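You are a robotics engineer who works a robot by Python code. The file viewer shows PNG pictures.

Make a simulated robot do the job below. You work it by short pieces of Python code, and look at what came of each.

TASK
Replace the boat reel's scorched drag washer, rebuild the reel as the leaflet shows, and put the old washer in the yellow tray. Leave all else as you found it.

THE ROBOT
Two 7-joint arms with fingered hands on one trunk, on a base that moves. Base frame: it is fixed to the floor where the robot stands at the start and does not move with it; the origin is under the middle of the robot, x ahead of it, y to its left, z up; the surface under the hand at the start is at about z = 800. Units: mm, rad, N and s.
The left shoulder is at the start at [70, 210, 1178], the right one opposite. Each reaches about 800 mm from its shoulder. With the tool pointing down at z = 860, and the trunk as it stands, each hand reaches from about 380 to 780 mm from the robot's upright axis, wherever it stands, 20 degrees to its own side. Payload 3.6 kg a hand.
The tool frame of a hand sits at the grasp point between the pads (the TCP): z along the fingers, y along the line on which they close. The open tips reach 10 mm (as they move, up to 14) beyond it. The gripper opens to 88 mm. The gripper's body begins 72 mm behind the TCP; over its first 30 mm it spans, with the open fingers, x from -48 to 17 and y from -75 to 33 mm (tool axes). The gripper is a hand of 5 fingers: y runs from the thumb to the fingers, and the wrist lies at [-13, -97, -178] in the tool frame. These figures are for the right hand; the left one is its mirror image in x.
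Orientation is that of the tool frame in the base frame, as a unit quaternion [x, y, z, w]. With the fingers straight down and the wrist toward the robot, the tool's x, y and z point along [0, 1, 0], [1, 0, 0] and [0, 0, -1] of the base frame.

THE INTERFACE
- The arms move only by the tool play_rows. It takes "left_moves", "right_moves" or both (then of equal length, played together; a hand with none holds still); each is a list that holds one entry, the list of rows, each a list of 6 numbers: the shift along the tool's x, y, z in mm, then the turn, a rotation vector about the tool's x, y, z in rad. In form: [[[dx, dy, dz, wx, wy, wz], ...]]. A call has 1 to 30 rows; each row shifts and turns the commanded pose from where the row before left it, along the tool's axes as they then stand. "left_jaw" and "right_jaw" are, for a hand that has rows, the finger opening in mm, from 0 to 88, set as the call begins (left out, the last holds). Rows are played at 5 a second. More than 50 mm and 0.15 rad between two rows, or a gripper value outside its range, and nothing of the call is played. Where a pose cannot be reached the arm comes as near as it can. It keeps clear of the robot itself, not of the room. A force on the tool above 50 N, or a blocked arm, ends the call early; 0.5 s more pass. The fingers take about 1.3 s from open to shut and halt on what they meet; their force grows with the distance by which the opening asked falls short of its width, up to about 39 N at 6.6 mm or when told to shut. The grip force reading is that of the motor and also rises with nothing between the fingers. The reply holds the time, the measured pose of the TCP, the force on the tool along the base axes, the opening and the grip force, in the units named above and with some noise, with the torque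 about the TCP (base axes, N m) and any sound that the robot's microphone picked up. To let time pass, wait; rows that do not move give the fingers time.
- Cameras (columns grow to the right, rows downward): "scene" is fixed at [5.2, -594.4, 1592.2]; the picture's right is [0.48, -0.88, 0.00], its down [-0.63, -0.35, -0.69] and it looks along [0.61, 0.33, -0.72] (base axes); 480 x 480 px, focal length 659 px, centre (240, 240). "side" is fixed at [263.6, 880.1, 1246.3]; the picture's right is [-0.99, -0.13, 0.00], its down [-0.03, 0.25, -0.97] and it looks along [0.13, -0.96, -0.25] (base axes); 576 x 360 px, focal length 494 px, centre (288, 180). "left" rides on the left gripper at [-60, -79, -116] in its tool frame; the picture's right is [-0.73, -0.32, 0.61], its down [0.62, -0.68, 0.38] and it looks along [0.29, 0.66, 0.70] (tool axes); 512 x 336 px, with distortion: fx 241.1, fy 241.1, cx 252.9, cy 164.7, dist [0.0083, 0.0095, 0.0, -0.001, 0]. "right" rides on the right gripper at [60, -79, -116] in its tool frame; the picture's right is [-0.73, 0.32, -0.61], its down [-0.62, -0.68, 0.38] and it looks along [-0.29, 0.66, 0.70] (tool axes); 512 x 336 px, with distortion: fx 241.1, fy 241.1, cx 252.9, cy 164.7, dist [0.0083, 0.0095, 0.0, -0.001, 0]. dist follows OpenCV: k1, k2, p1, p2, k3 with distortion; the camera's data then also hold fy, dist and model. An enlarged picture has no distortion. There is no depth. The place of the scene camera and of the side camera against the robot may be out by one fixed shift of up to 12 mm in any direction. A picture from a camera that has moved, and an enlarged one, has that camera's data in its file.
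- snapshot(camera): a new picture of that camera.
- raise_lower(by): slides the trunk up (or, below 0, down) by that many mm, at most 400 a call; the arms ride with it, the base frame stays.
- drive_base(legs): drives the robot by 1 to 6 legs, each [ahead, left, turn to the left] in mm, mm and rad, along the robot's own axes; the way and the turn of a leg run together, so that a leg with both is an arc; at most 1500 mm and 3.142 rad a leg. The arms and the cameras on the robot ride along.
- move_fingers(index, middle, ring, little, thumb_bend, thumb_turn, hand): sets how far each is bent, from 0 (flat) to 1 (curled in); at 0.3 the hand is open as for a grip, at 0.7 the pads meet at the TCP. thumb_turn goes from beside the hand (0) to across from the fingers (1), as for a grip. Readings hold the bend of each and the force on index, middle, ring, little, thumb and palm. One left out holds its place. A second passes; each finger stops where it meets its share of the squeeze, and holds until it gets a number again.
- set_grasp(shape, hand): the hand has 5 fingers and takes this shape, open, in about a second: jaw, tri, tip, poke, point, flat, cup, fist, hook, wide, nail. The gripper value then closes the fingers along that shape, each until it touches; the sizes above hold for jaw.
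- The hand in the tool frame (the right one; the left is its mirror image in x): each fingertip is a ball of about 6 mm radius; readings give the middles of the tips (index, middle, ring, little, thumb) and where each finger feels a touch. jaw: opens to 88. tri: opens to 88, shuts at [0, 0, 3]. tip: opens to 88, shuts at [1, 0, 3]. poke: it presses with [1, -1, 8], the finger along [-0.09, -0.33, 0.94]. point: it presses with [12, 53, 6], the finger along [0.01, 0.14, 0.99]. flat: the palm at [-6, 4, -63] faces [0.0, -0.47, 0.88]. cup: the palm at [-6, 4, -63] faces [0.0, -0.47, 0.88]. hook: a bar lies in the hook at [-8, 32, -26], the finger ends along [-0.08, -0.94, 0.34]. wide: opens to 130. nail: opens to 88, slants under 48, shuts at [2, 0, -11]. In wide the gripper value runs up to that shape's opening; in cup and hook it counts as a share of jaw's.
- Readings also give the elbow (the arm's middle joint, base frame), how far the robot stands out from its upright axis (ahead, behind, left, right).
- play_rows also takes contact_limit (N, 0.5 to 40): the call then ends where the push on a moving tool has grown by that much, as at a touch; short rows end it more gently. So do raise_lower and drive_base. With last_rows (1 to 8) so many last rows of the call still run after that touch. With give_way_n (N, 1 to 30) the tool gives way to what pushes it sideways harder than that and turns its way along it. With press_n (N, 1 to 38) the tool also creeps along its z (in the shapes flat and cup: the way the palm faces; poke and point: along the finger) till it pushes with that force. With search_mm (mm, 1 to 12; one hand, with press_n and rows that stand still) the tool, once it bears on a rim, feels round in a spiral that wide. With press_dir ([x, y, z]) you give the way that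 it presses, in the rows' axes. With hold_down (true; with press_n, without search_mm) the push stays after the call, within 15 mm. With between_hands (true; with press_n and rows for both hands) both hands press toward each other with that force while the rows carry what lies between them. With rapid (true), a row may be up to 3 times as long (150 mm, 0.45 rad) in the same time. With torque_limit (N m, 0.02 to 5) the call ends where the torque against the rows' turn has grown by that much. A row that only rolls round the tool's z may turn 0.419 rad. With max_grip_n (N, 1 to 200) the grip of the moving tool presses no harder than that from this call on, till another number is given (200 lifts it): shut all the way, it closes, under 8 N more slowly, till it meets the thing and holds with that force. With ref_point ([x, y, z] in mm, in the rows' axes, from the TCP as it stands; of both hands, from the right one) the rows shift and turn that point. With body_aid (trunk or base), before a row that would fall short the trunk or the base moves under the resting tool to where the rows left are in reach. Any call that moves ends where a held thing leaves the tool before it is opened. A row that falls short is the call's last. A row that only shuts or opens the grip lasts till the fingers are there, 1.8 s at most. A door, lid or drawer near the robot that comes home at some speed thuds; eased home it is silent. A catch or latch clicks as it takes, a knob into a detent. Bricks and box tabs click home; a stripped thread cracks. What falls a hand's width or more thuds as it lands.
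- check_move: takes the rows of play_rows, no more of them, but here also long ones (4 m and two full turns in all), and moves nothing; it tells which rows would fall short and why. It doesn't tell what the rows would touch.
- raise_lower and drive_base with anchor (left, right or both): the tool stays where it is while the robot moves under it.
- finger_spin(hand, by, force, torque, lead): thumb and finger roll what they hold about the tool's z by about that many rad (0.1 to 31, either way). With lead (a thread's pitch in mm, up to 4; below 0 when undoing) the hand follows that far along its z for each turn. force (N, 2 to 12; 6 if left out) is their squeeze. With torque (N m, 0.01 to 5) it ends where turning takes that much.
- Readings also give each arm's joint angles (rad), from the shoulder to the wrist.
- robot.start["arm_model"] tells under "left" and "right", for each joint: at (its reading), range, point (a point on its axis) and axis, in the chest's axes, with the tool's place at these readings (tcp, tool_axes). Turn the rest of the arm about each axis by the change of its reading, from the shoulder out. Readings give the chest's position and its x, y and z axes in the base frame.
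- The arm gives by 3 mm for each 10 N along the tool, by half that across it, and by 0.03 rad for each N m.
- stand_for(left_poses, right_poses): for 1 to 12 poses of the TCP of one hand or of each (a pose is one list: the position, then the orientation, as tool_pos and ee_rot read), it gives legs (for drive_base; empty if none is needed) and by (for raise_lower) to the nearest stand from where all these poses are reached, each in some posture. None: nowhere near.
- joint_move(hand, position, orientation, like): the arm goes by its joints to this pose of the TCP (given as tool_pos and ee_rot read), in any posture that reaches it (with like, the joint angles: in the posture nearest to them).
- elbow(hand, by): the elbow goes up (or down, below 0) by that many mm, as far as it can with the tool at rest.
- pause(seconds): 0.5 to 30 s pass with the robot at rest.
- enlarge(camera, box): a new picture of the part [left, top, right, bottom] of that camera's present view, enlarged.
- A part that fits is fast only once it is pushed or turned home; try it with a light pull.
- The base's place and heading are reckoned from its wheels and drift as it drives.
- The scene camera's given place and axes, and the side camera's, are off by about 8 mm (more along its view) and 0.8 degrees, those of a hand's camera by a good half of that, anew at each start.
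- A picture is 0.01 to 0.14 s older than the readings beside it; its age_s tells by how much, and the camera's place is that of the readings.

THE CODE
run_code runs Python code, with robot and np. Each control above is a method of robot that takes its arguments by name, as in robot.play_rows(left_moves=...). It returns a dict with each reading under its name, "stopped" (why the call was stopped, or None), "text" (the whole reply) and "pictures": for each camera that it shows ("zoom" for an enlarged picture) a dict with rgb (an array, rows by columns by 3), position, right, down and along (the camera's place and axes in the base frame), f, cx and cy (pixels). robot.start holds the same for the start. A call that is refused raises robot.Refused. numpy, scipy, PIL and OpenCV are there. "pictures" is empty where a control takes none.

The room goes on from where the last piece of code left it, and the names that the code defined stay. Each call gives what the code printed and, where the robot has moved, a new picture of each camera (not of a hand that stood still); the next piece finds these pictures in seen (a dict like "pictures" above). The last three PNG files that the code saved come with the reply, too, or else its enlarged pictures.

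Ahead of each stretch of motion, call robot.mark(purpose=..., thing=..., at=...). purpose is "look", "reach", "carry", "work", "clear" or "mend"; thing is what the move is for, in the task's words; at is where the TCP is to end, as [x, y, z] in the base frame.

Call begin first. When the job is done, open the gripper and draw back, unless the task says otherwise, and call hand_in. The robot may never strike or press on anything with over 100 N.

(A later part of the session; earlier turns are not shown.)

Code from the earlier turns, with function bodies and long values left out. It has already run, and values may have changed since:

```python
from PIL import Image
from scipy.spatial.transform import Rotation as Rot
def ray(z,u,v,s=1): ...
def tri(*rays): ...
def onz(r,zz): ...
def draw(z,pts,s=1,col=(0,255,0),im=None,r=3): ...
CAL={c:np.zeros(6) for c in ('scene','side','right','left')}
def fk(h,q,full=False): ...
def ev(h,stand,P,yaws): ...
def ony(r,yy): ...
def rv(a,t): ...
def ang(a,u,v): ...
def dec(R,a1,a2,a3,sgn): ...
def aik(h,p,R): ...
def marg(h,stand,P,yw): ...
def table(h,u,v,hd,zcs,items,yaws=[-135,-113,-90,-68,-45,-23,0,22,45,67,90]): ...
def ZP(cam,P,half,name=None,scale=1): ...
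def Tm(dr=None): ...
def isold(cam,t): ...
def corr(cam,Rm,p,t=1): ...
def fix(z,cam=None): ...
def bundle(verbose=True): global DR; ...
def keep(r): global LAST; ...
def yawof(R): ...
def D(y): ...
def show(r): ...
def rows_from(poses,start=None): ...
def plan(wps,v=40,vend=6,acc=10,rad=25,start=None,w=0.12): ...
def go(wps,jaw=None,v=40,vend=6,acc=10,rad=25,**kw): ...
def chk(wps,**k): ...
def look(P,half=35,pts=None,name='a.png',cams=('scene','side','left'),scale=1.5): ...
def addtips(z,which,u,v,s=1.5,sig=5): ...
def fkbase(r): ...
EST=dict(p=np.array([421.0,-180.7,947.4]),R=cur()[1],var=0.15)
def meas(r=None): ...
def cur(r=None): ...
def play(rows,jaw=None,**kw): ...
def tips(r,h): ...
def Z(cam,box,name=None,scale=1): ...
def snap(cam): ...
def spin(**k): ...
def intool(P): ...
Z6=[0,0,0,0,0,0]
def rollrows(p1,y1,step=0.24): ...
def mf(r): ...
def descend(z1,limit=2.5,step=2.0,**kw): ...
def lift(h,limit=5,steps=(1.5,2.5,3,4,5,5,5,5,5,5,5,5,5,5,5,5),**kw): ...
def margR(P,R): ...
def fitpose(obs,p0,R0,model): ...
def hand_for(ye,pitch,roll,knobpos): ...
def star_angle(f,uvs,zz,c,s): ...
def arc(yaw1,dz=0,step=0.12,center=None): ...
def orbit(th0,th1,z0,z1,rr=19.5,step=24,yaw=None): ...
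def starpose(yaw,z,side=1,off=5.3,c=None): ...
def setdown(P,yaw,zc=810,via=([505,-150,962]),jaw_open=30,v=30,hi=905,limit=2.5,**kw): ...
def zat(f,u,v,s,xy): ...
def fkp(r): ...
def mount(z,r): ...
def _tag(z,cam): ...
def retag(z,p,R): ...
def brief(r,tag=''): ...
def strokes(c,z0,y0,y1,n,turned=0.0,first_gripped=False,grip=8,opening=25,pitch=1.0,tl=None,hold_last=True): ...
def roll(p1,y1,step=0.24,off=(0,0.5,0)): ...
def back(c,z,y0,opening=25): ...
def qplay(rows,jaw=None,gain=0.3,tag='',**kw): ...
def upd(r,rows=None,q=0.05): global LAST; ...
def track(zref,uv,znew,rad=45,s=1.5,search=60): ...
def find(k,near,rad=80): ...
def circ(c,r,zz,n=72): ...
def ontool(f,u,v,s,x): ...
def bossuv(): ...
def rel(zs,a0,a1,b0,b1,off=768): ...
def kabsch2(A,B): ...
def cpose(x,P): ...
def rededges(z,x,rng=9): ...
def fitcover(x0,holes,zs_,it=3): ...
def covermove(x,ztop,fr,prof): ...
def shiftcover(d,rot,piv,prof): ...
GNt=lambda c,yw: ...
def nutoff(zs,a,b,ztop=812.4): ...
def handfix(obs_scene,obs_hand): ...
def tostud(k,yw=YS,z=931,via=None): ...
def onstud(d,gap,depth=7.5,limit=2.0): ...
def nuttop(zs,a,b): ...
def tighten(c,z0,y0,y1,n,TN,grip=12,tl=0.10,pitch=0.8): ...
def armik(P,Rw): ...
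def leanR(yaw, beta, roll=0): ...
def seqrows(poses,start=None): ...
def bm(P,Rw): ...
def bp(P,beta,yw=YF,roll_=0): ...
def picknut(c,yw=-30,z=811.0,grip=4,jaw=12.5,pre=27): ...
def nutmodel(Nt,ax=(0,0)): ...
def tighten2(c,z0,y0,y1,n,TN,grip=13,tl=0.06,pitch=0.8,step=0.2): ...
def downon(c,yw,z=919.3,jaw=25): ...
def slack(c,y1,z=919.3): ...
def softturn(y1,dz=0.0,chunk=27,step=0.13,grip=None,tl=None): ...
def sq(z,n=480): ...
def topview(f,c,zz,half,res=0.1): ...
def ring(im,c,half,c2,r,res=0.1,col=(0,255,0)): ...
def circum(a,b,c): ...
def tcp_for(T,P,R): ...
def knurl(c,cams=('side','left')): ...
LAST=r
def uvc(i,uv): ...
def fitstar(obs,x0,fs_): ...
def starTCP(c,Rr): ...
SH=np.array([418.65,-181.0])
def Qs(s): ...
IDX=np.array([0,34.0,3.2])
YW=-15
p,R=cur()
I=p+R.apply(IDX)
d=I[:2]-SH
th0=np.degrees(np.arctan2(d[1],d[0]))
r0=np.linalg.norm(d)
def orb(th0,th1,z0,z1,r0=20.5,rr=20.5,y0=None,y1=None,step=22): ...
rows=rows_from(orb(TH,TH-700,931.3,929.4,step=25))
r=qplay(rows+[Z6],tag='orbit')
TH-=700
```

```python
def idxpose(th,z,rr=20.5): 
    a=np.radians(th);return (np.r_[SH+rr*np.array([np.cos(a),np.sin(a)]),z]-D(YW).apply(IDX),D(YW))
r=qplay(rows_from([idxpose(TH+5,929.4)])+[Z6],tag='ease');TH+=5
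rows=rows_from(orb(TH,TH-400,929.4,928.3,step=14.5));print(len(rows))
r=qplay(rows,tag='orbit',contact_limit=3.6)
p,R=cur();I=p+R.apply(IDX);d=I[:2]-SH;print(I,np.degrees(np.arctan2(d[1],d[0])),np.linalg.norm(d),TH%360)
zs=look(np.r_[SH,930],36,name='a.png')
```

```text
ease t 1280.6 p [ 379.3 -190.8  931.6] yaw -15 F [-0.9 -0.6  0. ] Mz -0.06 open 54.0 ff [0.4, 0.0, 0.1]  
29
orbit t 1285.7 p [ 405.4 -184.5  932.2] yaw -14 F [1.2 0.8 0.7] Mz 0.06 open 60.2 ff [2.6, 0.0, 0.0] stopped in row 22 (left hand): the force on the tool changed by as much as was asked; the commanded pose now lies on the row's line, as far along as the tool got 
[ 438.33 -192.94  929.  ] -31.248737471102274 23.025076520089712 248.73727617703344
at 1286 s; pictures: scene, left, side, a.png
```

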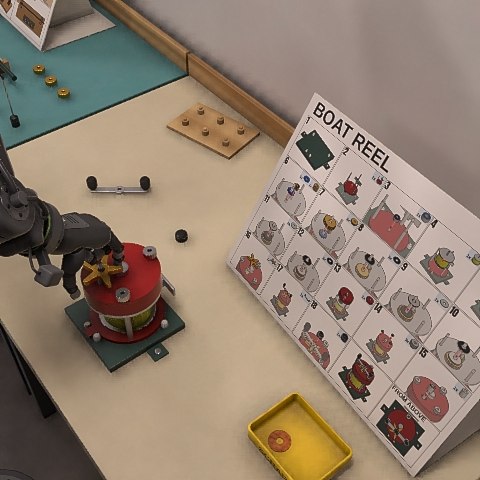

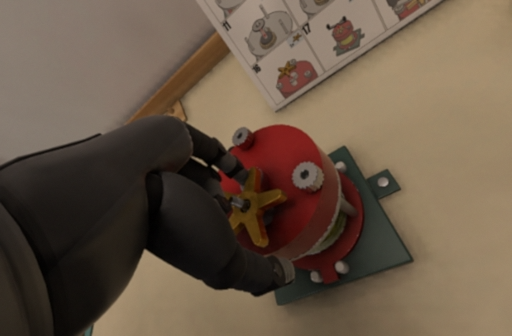

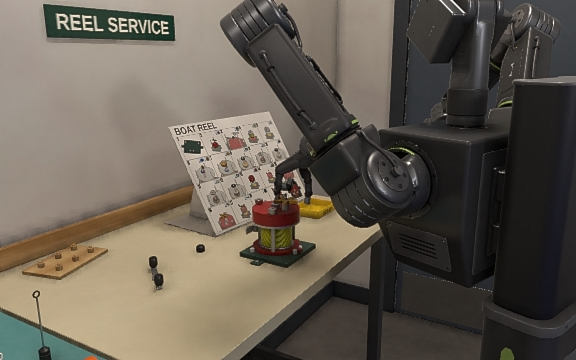

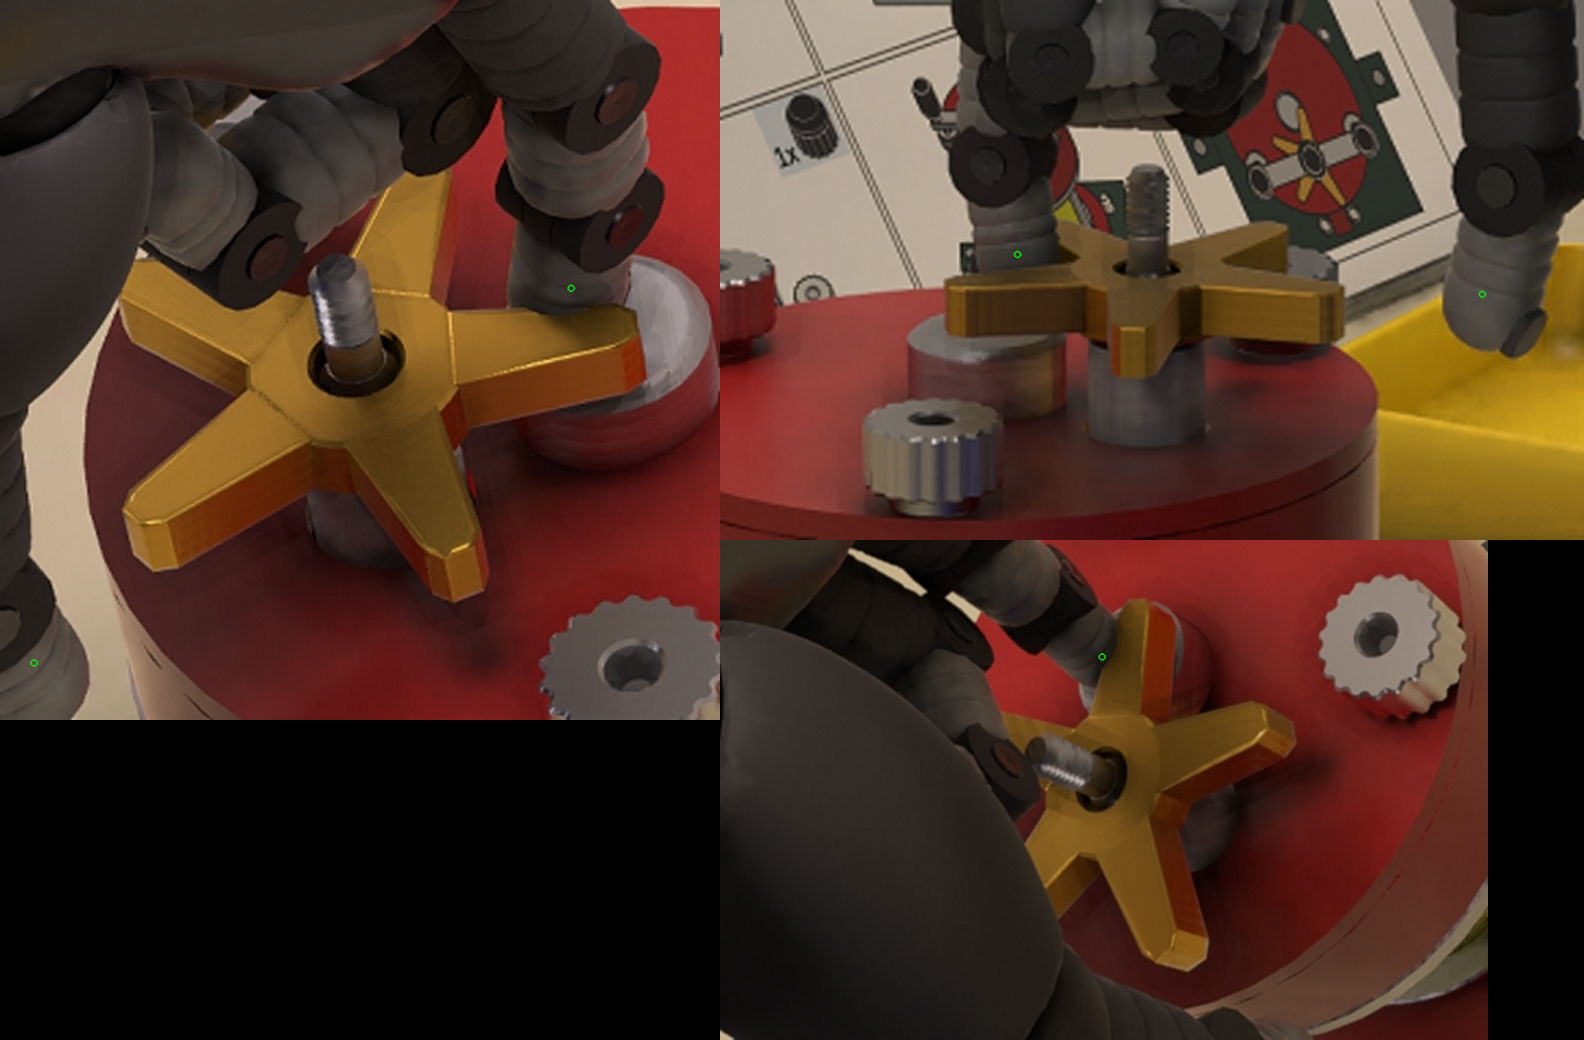

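```python
f=fix(zs[0]);T=onz(ray(f,338,270,1.5),944.3);print(T)
cS=onz(ray(f,357,362,1.5),930);print(cS)
a0=star_angle(f,[(630,322),(455,550),(135,508)],930,cS[:2],1.5);print(a0)
SH=T[:2].copy()
notch=((a0+36+14+36)%72)-36-14;print('notch',notch)
YT=notch-18
robot.mark(purpose='work',thing='star',at=[*map(float,SH),931.5])
Pg,Rg=starpose(YT,931.5,side=-1,off=5.0)
r=go([(Pg,Rg)],v=10,acc=5,vend=4,contact_limit=4)
r=qplay([Z6]*5,jaw=8,max_grip_n=11,tag='grip',gain=0.2);print(r['left_fingertips'],r.get('left_touch'))
zs=look(np.r_[SH,930],36,name='a.png')
```

```text
[ 418.47 -181.56  944.3 ]
[ 418.57 -181.24  930.  ]
[ -50.7  -123.87  162.55] [27.23 27.5  27.03]
19.99175261752523
notch -16.008247382474764
t 1287.0 stop: None | p [ 420.7 -175.9  929.4] yaw -34.2 tilt [0.1  0.05] F [0.8, 0.5, 0.2] M [0.0, 0.01, -0.01] open 57.2 grip 0.1 ff [0.1, 0.0, 0.1, 0.1, 0.0, 0.0]
   tips [[0.3, 33.2, 4.2], [6.8, -2.9, -38.5], [20.8, -5.5, -46.6], [31.2, -7.9, -50.5], [0.1, -33.8, 2.6]] q [2.491, 0.459, -2.257, 2.349, 1.379, -1.094, 1.981] chest z 1049.5
   * left joints allow a turn about the tool's z of: [2.793, -1.571]
   est [ 421.08 -176.92  930.82]
grip t 1289.2 p [ 422.4 -177.6  928.4] yaw -34 F [ 1.65 -0.29  0.19] Mz 0.08 open 15.4 ff [12.1, 0.0, 9.1]  
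[[-1.6, 13.4, 4.9], [7.1, -3.4, -47.7], [20.5, -6.0, -54.2], [29.6, -5.9, -58.3], [-0.9, -15.0, 1.8]] [[-2.0, 10.5, 4.3], None, None, None, [-0.1, -11.3, 2.1]]
at 1289 s; pictures: scene, left, side, a.png
```

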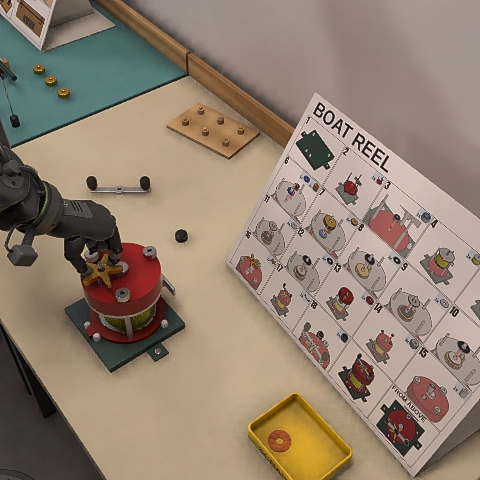

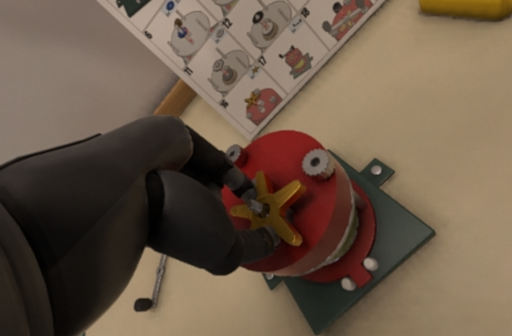

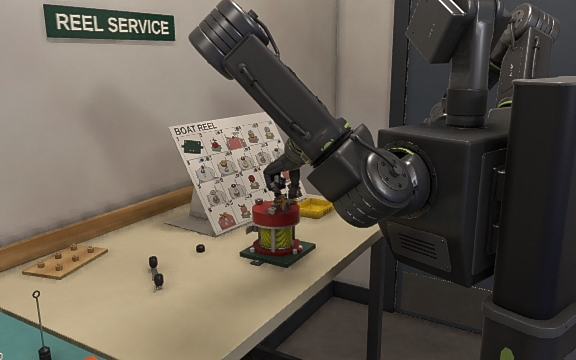

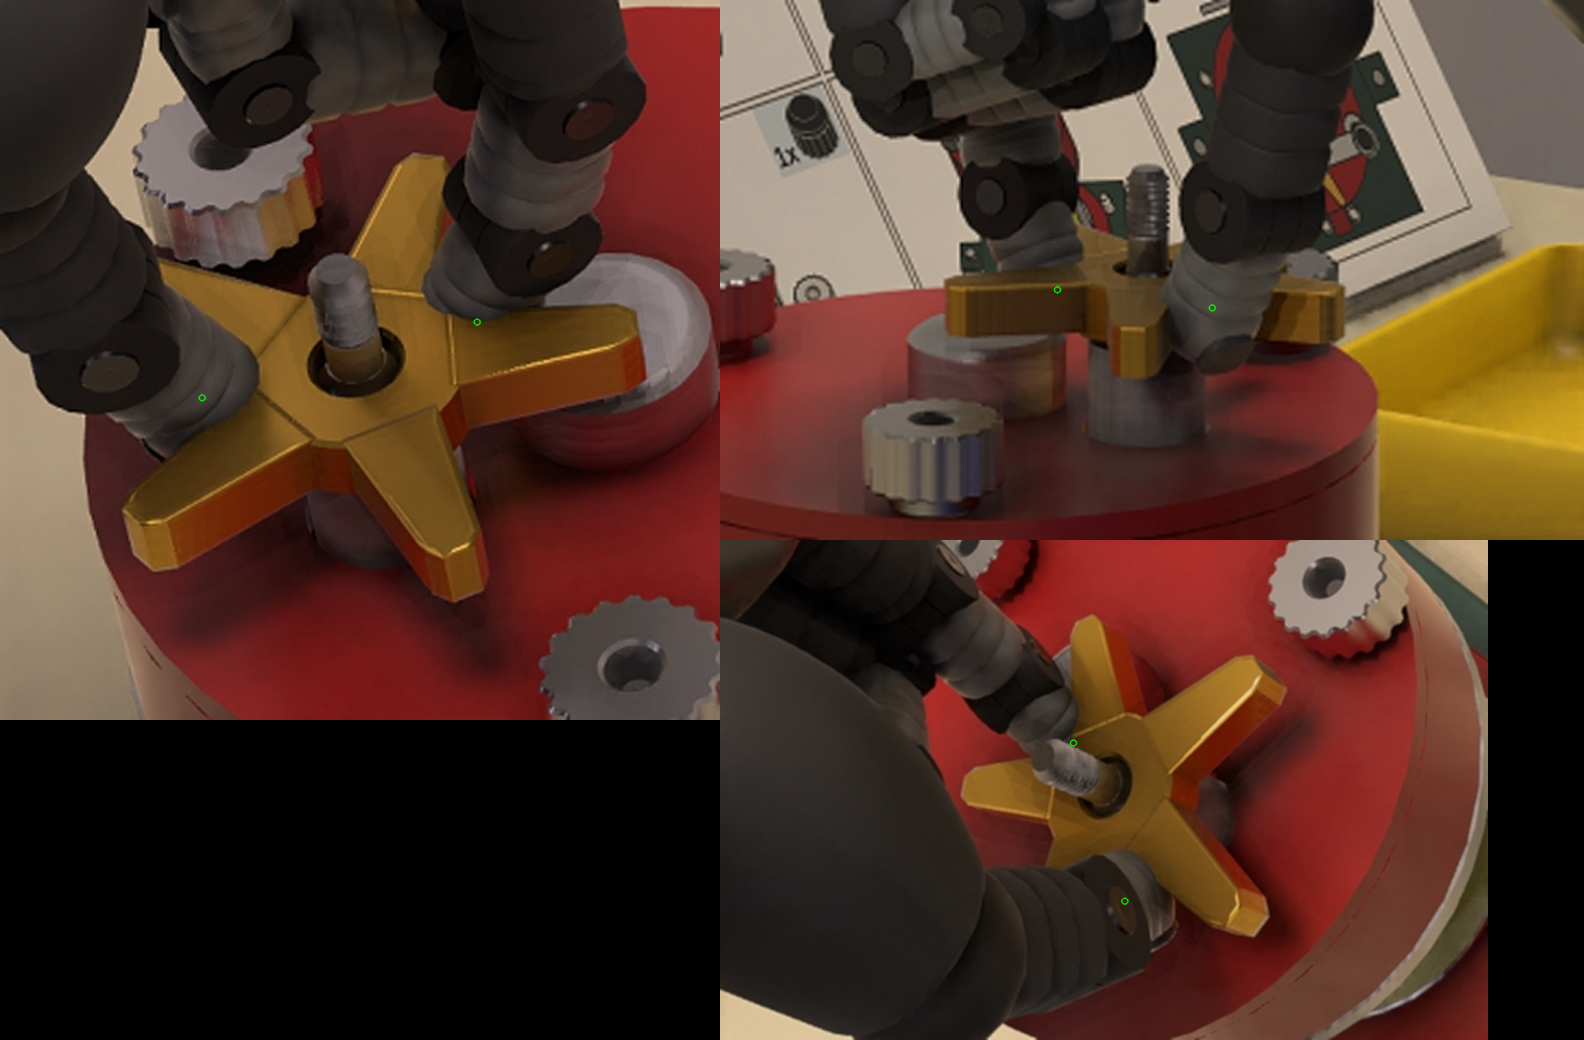

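```python
for k in range(5):
    r=qplay(arc(yawof(cur()[1])-5,0,step=0.05)+[Z6,Z6],tag='snug',gain=0)
    if r['left_moment'][2]>=0.15 or np.linalg.norm(mf(r)[:2])>4: break
zs=look(np.r_[SH,930],36,name='a.png')
```

```text
snug t 1290.3 p [ 422.6 -177.   929. ] yaw -39 F [ 2.33  1.41 -0.01] Mz 0.11 open 15.2 ff [12.5, 0.0, 9.7]  
snug t 1291.1 p [ 422.8 -177.1  928.9] yaw -44 F [ 3.27  1.12 -0.07] Mz 0.18 open 15.6 ff [13.6, 0.0, 10.1]
at 1291 s; pictures: scene, left, side, a.png
```

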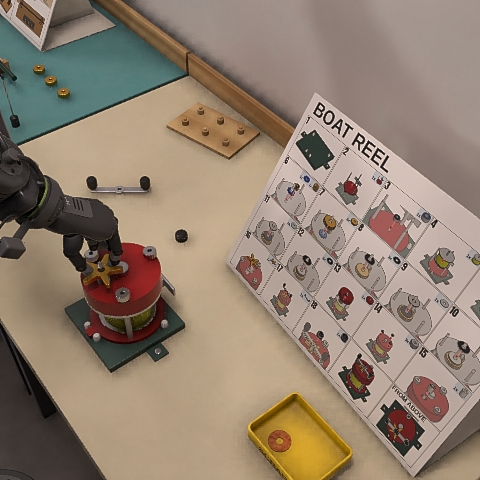

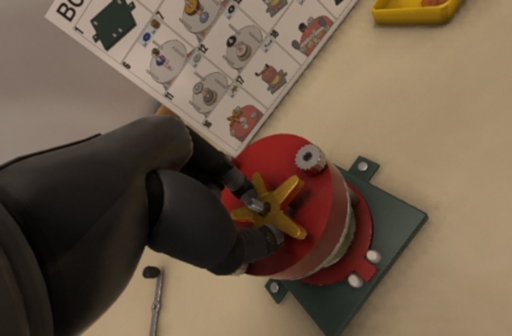

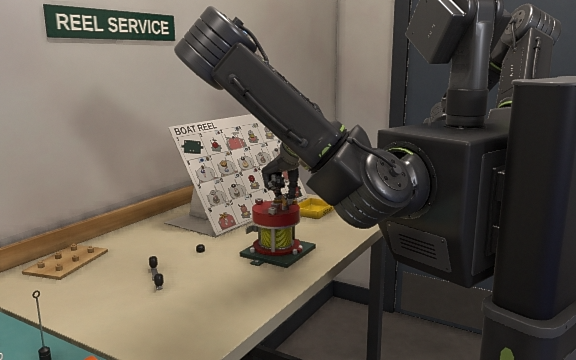

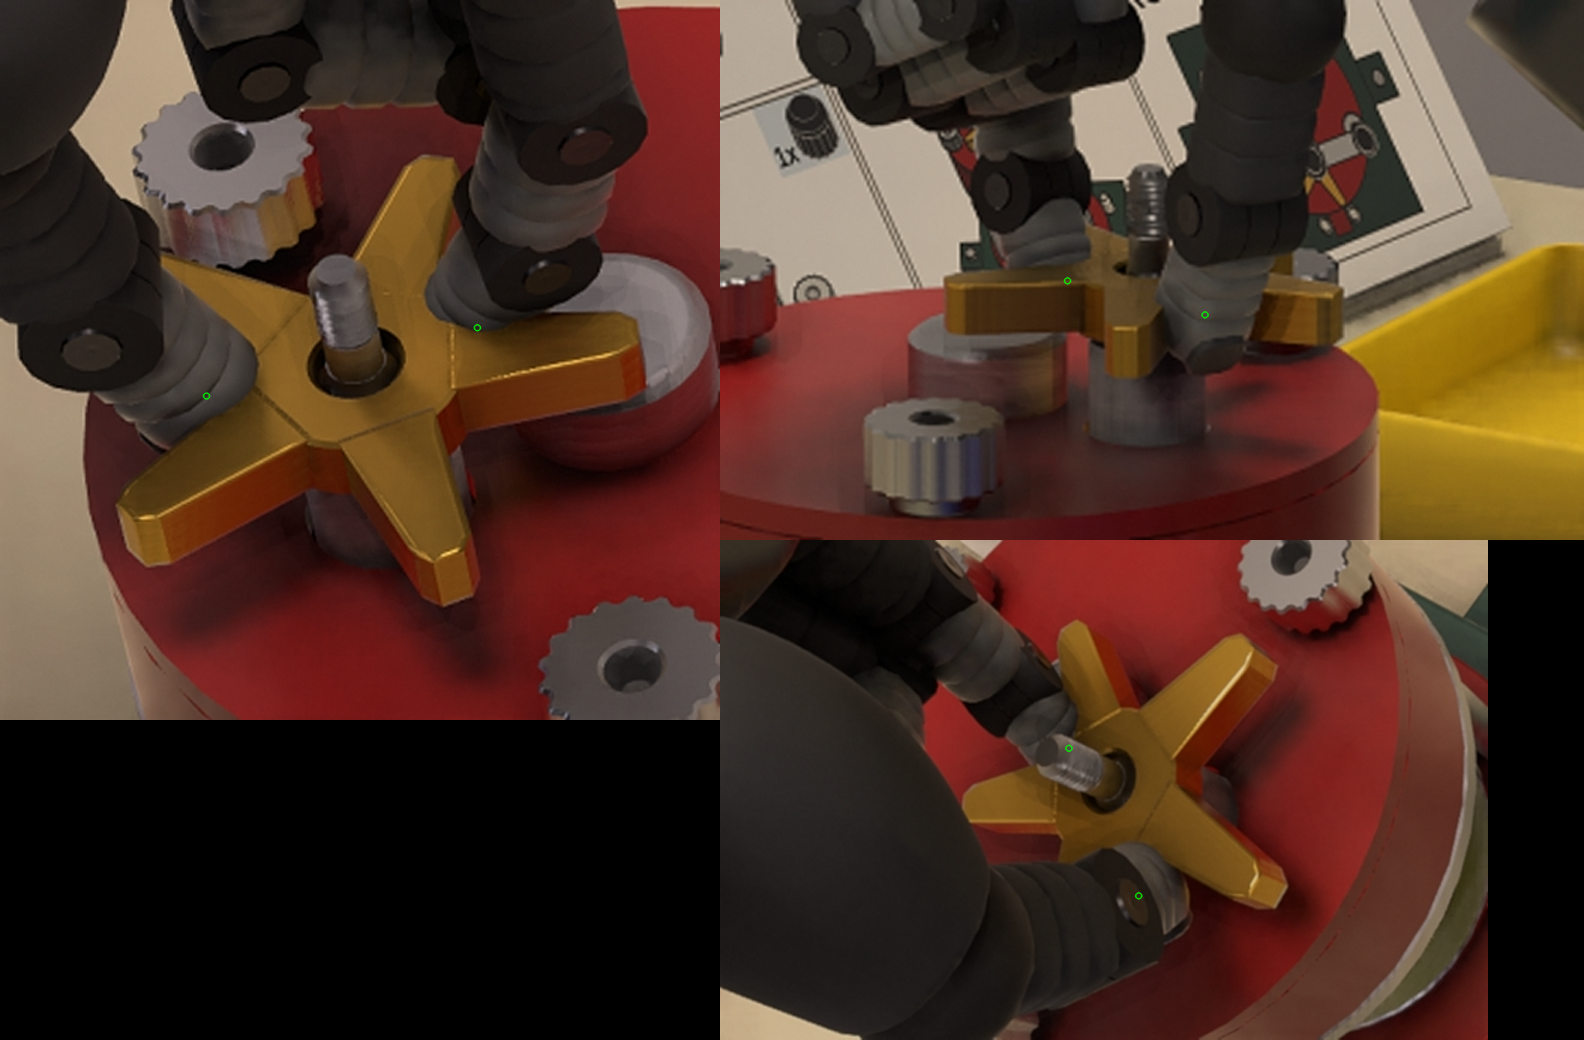

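```python
zs=[ZP(c,np.array([664,-22,815.]),55) for c in ('scene','side')]
pts=np.array([[642.4,17.5,829.6],[685.5,-63.6,829.6],[664,-20.6,806.3]])
Image.fromarray(draw(fix(zs[0]),pts,2)).save('a.png');Image.fromarray(draw(fix(zs[1]),pts,2)).save('b.png')
```

```text
at 1291 s; pictures: a.png, b.png
```

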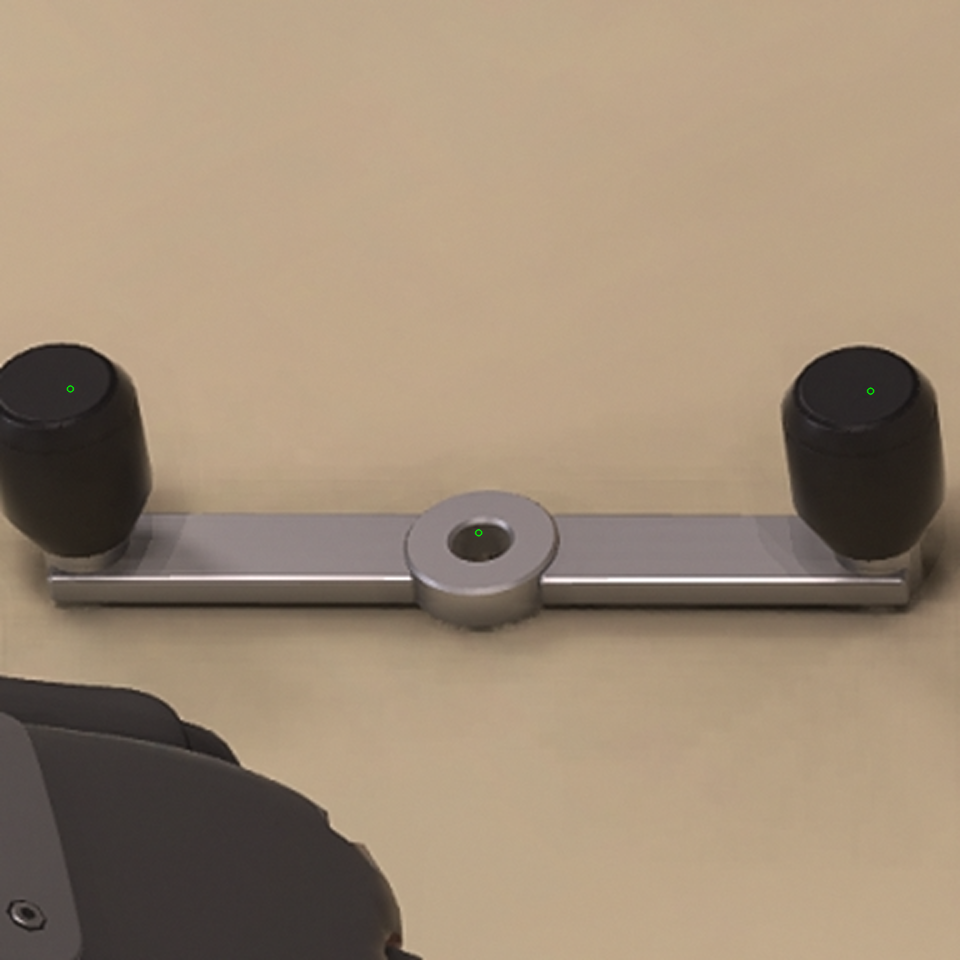

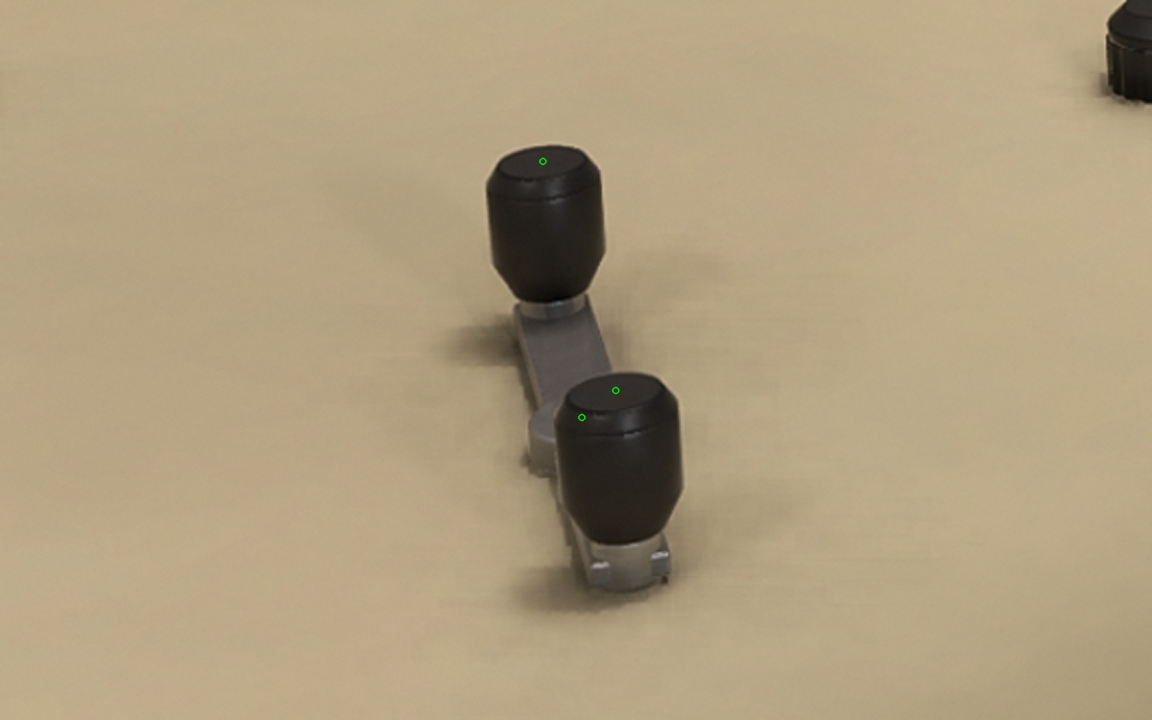

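```python
f0,f1=fix(zs[0]),fix(zs[1])
K1,e=tri(ray(f0,57,383,2),ray(f1,615,392,2));print(K1,e)
K2,e=tri(ray(f0,859,388,2),ray(f1,541,163,2));print(K2,e)
v=K2-K1;YK=np.degrees(np.arctan2(v[1],v[0]));print(YK,np.linalg.norm(v),(K1+K2)/2)
for zz in (805,806,807): print(onz(ray(f0,481,540,2),zz))
PK=np.r_[K1[:2],824.3]
p,R=cur()
wps=[(np.r_[p[:2],962],R),(np.array([520,-100,965.]),D(-50)),(np.r_[PK[:2],900],D(YK)),(np.r_[PK[:2],850],D(YK))]
chk(wps,rad=30)
chk(wps+[(PK,D(YK)),(PK+[0,0,15],D(YK)),(np.array([570,-70,850.]),D(-75)),(np.array([540,-90,975.]),D(-85)),(np.array([437,-139,975.]),D(-114)),(np.array([437,-139,954.]),D(-114))],v=48,w=0.14,acc=40,vend=30)
```

```text
[641.93  18.95 830.09] [0.08, 0.08]
[685.17 -62.3  829.8 ] [0.06, 0.06]
-61.980314240940906 92.04263249555618 [663.55 -21.68 829.95]
[664.15 -20.65 805.  ]
[663.31 -21.39 806.  ]
[662.47 -22.13 807.  ]
14 every row is in reach
left fingertips at the last pose, as now bent (base frame): [[648.0, 6.0, 846.0], [648.0, 24.0, 899.0], [660.0, 31.0, 905.0], [668.0, 37.0, 909.0], [633.0, 30.0, 848.0]]
18 every row is in reach
left fingertips at the last pose, as now bent (base frame): [[431.0, -150.0, 951.0], [444.0, -139.0, 1004.0], [458.0, -144.0, 1010.0], [468.0, -146.0, 1014.0], [441.0, -123.0, 953.0]]
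at 1291 s; pictures: scene, side
```

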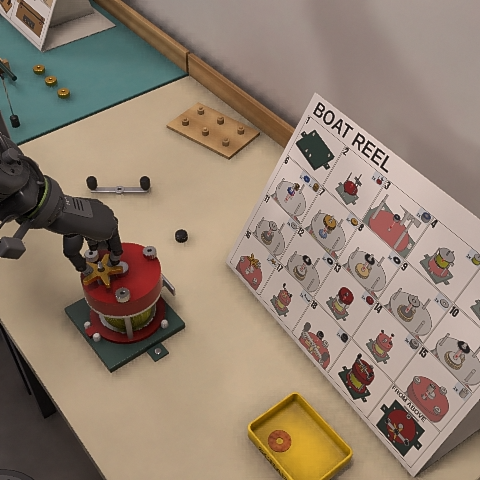

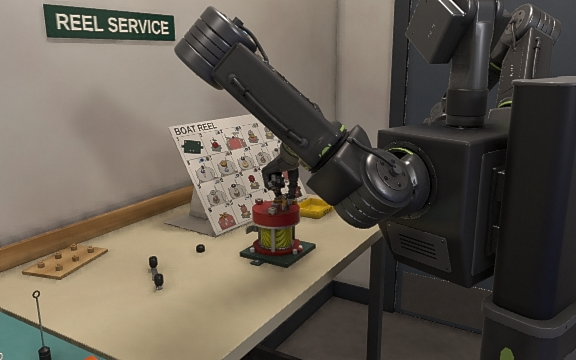

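```python
robot.mark(purpose='clear',thing='star',at=[422.,-177.,962.])
r=qplay([Z6,[0,0,0,0,0,-0.05],[0,0,-1.5,0,0,-0.04],[0,0,-4,0,0,0]],jaw=36,tag='open')
robot.mark(purpose='reach',thing='handle',at=[float(x) for x in PK])
p,R=cur()
wps=[(np.r_[p[:2],968],R),(np.array([520,-100,965.]),D(-50)),(np.r_[PK[:2],900],D(YK)),(np.r_[PK[:2],850],D(YK))]
r=go(wps,rad=22)
zs=look(K1,36,pts=circ(K1,6.5,830,12),name='a.png')
```

```text
open t 1293.2 p [ 422.2 -178.2  936.4] yaw -39 F [0.3 0.  0.1] Mz 0.0 open 34.9 ff [0.0, 0.1, 0.0]  
t 1296.4 stop: None | p [641.3  21.6 848.2] yaw -62.0 tilt [-0.11 -0.03] F [0.0, 0.4, 0.0] M [0.01, 0.03, 0.02] open 35.0 grip 0.1 ff [0.1, 0.0, 0.0, 0.0, 0.0, 0.1]
   tips [[0.6, 24.0, 3.9], [7.3, -3.3, -40.5], [21.8, -5.4, -45.9], [31.1, -6.7, -51.6], [0.6, -24.9, 3.5]] q [2.22, 1.665, -2.251, 2.059, 1.436, -0.923, 0.113] chest z 1048.5
   * left joints allow a turn about the tool's z of: [1.571, -1.047]
   est [641.62  20.24 849.13]
at 1296 s; pictures: scene, left, side, a.png
```

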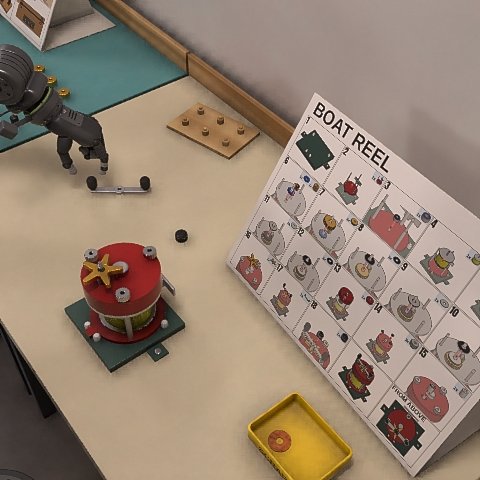

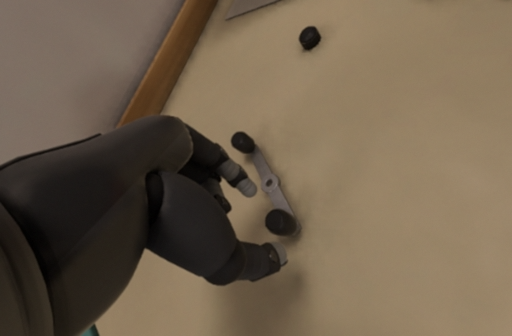

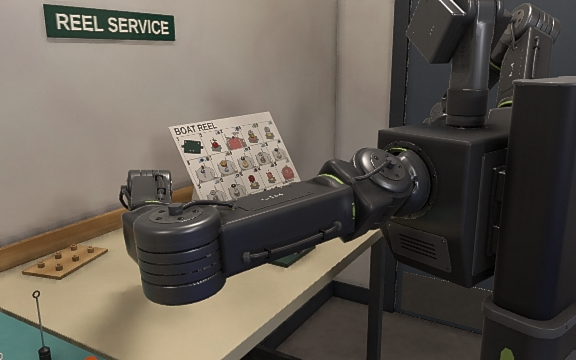

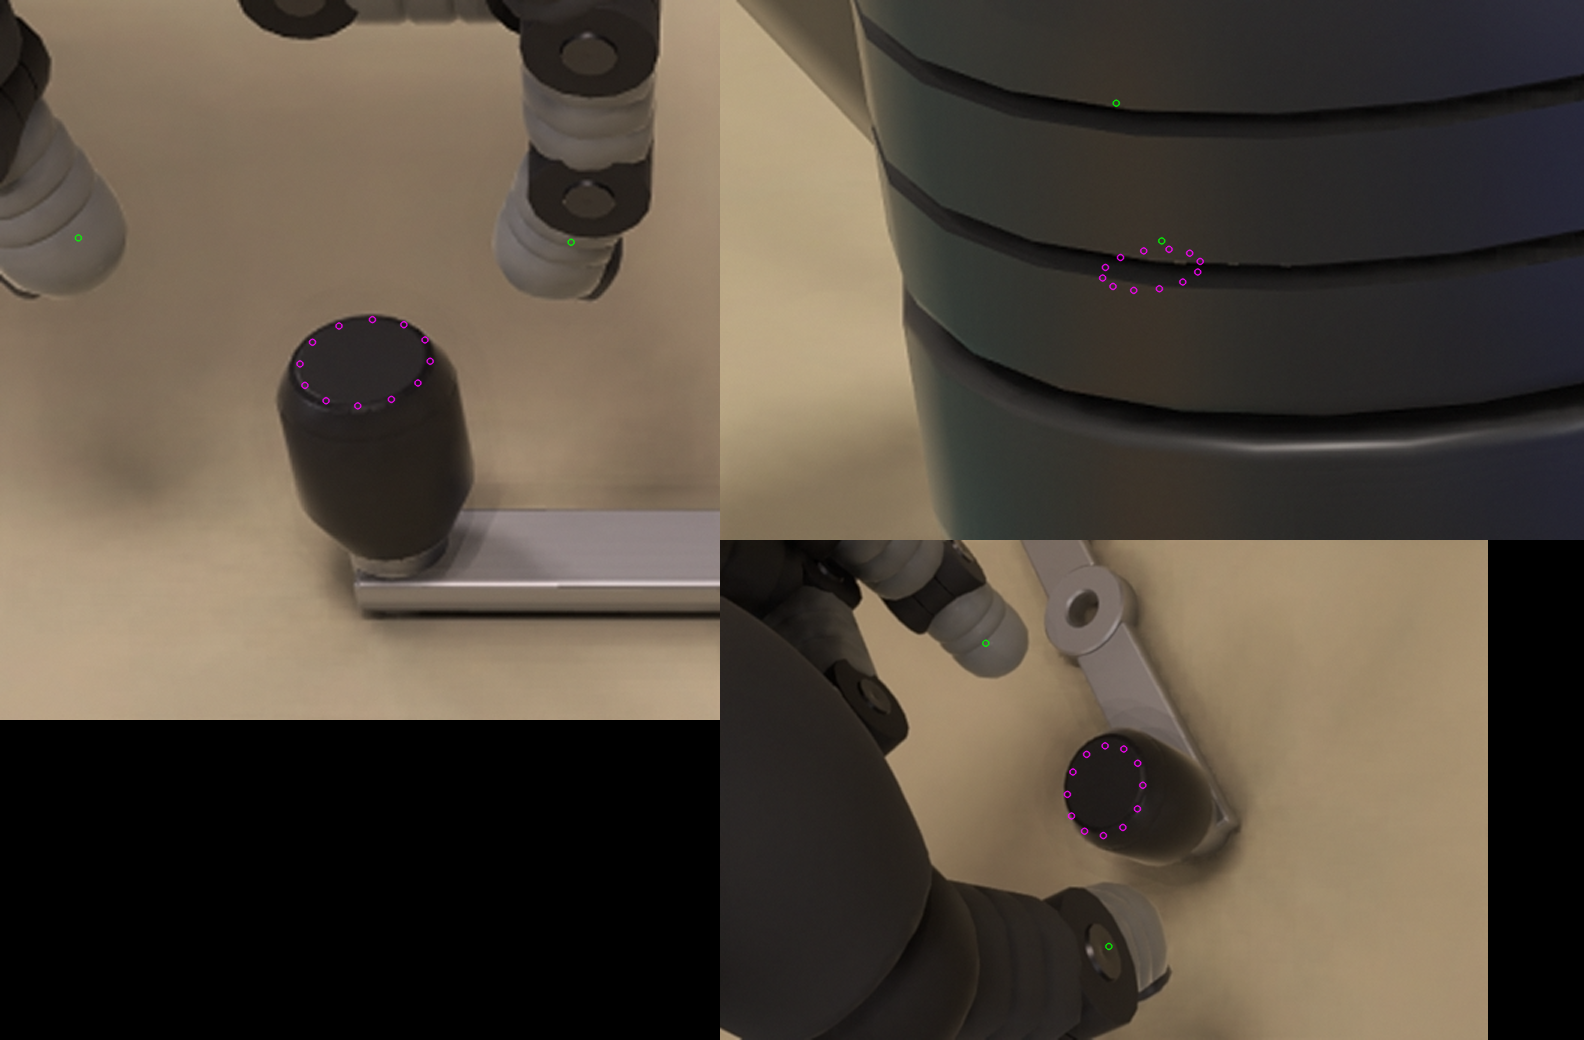

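```python
print(LAST['left_elbow'])
m,Rm=meas();EST.update(p=m.copy(),R=Rm);ft=np.array(LAST['left_fingertips'])
d=handfix([(zs[0],ft[0],(556,245),1.5),(zs[0],ft[4],(68,243),1.5)],[(zs[2],K1,(1102-720,782-540),1.5)])
EST['p']=m+d*[1,1,0.5];print(EST['p'],fkp(LAST))
p,R=cur();Rg=D(YK);Pg=np.r_[K1[:2],824.0]-Rg.apply([0,0.0,0])
r=qplay(rows_from([(np.r_[p[:2]+(Pg[:2]-p[:2])*s,p[2]+(Pg[2]-p[2])*t],Rg) for s,t in ((0.4,0.08),(0.8,0.22),(1,0.42),(1,0.64),(1,0.82),(1,0.94),(1,1))]),jaw=27,tag='down',gain=0,contact_limit=4)
zs=look(K1-[0,0,8],30,pts=circ(K1,6.5,830,12),name='a.png',cams=('scene','left'))
```

```text
[468.3, 368.6, 1029.1]
shift [ 0.48  0.77 -0.92] res [ 0.07  0.33 -0.32  0.09  0.24  0.05]
[641.78  22.37 847.74] [641.63  23.01 849.95]
down t 1298.5 p [642.6  16.8 823.5] yaw -62 F [-0.4 -0.7  0.3] Mz 0.01 open 25.6 ff [0.1, 0.0, 0.0]
at 1298 s; pictures: scene, left, side, a.png
```

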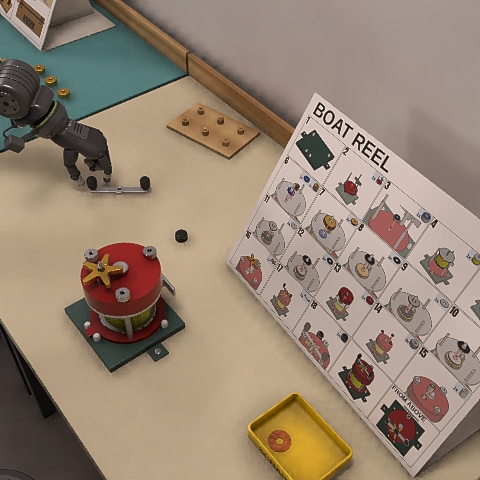

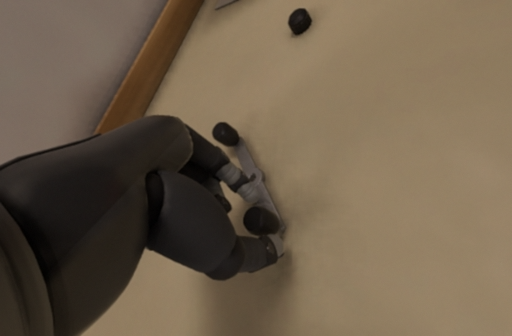

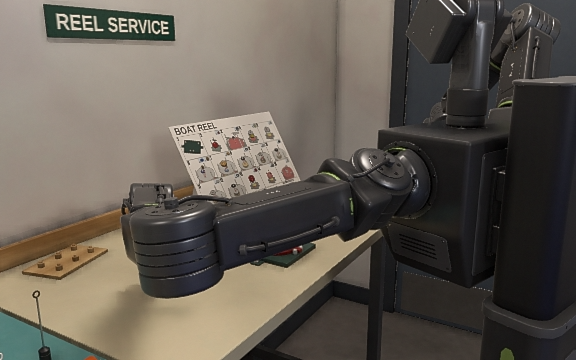

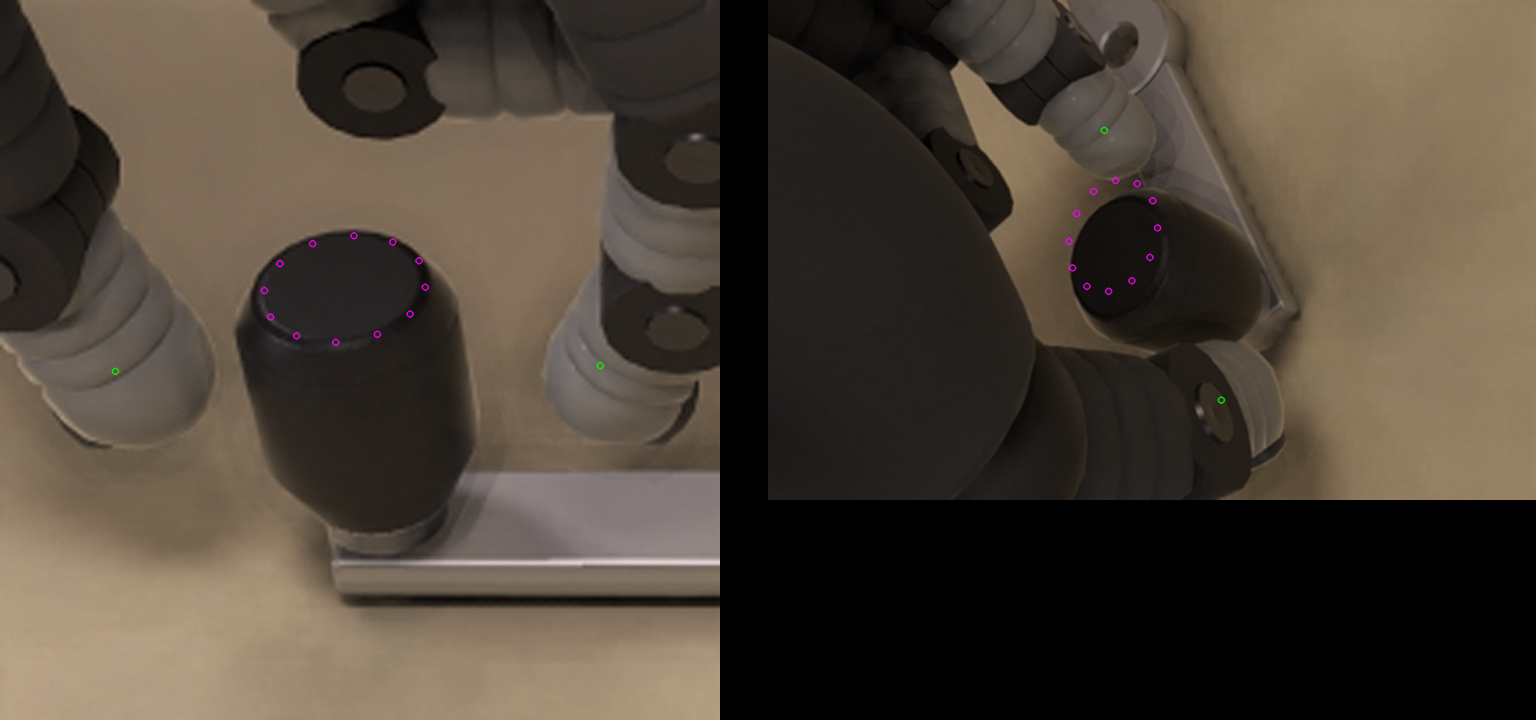

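```python
m,Rm=meas();EST.update(p=m.copy(),R=Rm);ft=np.array(LAST['left_fingertips']);print(ft)
d=handfix([(zs[0],ft[0],(613,372),1.5),(zs[0],ft[4],(137,371),1.5)],[(zs[1],K1,(1117-768,247),1.5)])
T=Rm.inv().apply(K1-(m+d));print('knob top in tool',T)
EST['p']=m+d
if abs(T[0]-ft[[0,4],0].mean())<1.1:
    r=qplay([[0,-0.8,0,0,0,0],[0,-0.8,0,0,0,0]]+[Z6]*4,jaw=8,max_grip_n=11,tag='grip',gain=0);print(r['left_fingertips'],r.get('left_touch'))
    zs=look(K1-[0,0,8],30,pts=circ(K1,6.5,830,12),name='a.png',cams=('scene','left'))
```

```text
[[  0.2  19.5   2.5]
 [  7.3  -3.3 -40.5]
 [ 21.8  -5.4 -45.9]
 [ 30.6  -7.  -51.4]
 [ -0.5 -20.    2.6]]
shift [-1.3  -0.72  2.43] res [ 0.65 -0.78 -0.18 -0.12 -0.51 -0.09]
knob top in tool [ 1.91 -2.23 -4.17]
at 1298 s; pictures: none, as the robot has not moved
```

```python
zh=Z('left',[190,105,310,255])
Image.fromarray(draw(fix(zh),np.array([K1,K2,[663.5,-21.6,805.9]]),2)).save('a.png');print(zh['rgb'].shape,fkp(LAST),m)
```

```text
(333, 512, 3) [642.79  18.39 825.09] [642.6  16.8 823.5]
at 1298 s; pictures: a.png
```

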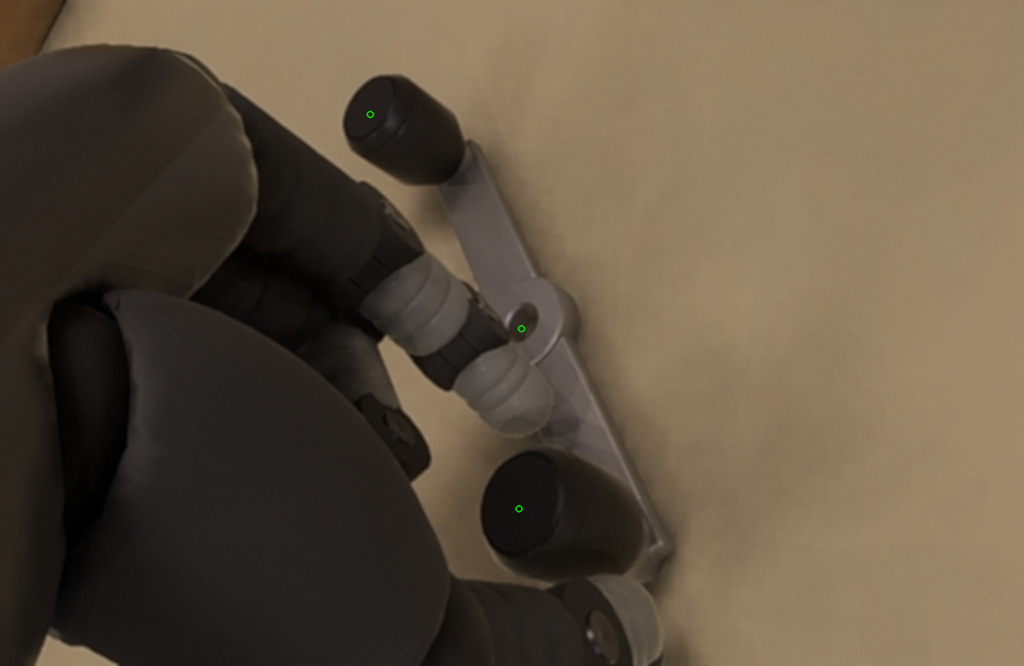

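```python
rr=robot.enlarge(camera='left',box=[190,105,310,255]);print([k for k in rr.keys()][:12])
z=rr['pictures']['zoom']
sl=seen['left'] if 'left' in seen else None
if 'left_tool_pos' in rr:
    Rr=Rot.from_quat(rr['left_ee_rot']);print(Rr.inv().apply(np.array(z['position'])-rr['left_tool_pos']))
Rr=meas()[1];print(Rr.inv().apply(np.array(z['position'])-meas()[0]),np.round(Rr.inv().apply(np.stack([z['right'],z['down'],z['along']])),3))
print(CAL['left'])
if 'left' in LAST['pictures']:
    s=LAST['pictures']['left'];print(Rr.inv().apply(np.array(s['position'])-meas()[0]),np.round(Rr.inv().apply(np.stack([s['right'],s['down'],s['along']])),4))
```

```text
['stopped', 'text', '2.22 times; it has an f, cx and cy of its own', 'pictures']
[ -59.71  -76.33 -118.02] [[-0.73 -0.32  0.61]
 [ 0.62 -0.68  0.38]
 [ 0.29  0.66  0.7 ]]
[-0.38 -2.67  0.76  0.01 -0.   -0.  ]
at 1298 s; pictures: 2249_zoom.png
```

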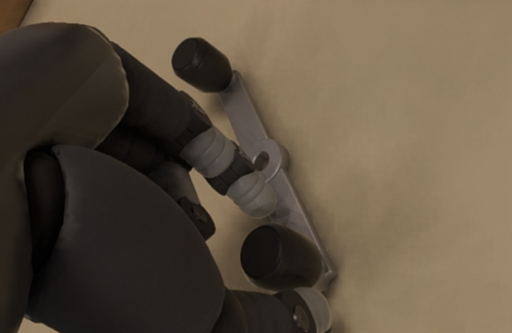

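```python
P=[]
for k in range(14):
    s=snap('left');P.append(np.array(s['position']))
P=np.array(P);print(np.round(Rr.inv().apply(P-meas()[0]),1));print(Rr.inv().apply(P.mean(0)-meas()[0]),P.std(0))
print(Rr.inv().apply(np.array(zs[1]['position'])-meas()[0]),zs[1].get('fixed'),Rr.inv().apply(np.array(zh['position'])-meas()[0]))
```

```text
[[ -61.5  -79.  -118.4]
 [ -61.5  -79.  -118.4]
 [ -61.5  -79.  -118.4]
 [ -61.5  -79.  -118.4]
 [ -61.5  -79.  -118.4]
 [ -61.5  -79.  -118.4]
 [ -61.5  -79.  -118.4]
 [ -61.5  -79.  -118.4]
 [ -61.5  -79.  -118.4]
 [ -61.5  -79.  -118.4]
 [ -61.5  -79.  -118.4]
 [ -61.5  -79.  -118.4]
 [ -61.5  -79.  -118.4]
 [ -61.5  -79.  -118.4]]
[ -61.49  -78.97 -118.42] [0. 0. 0.]
[ -59.48  -81.1  -116.63] None [ -61.49  -78.97 -118.42]
at 1298 s; pictures: none, as the robot has not moved
```

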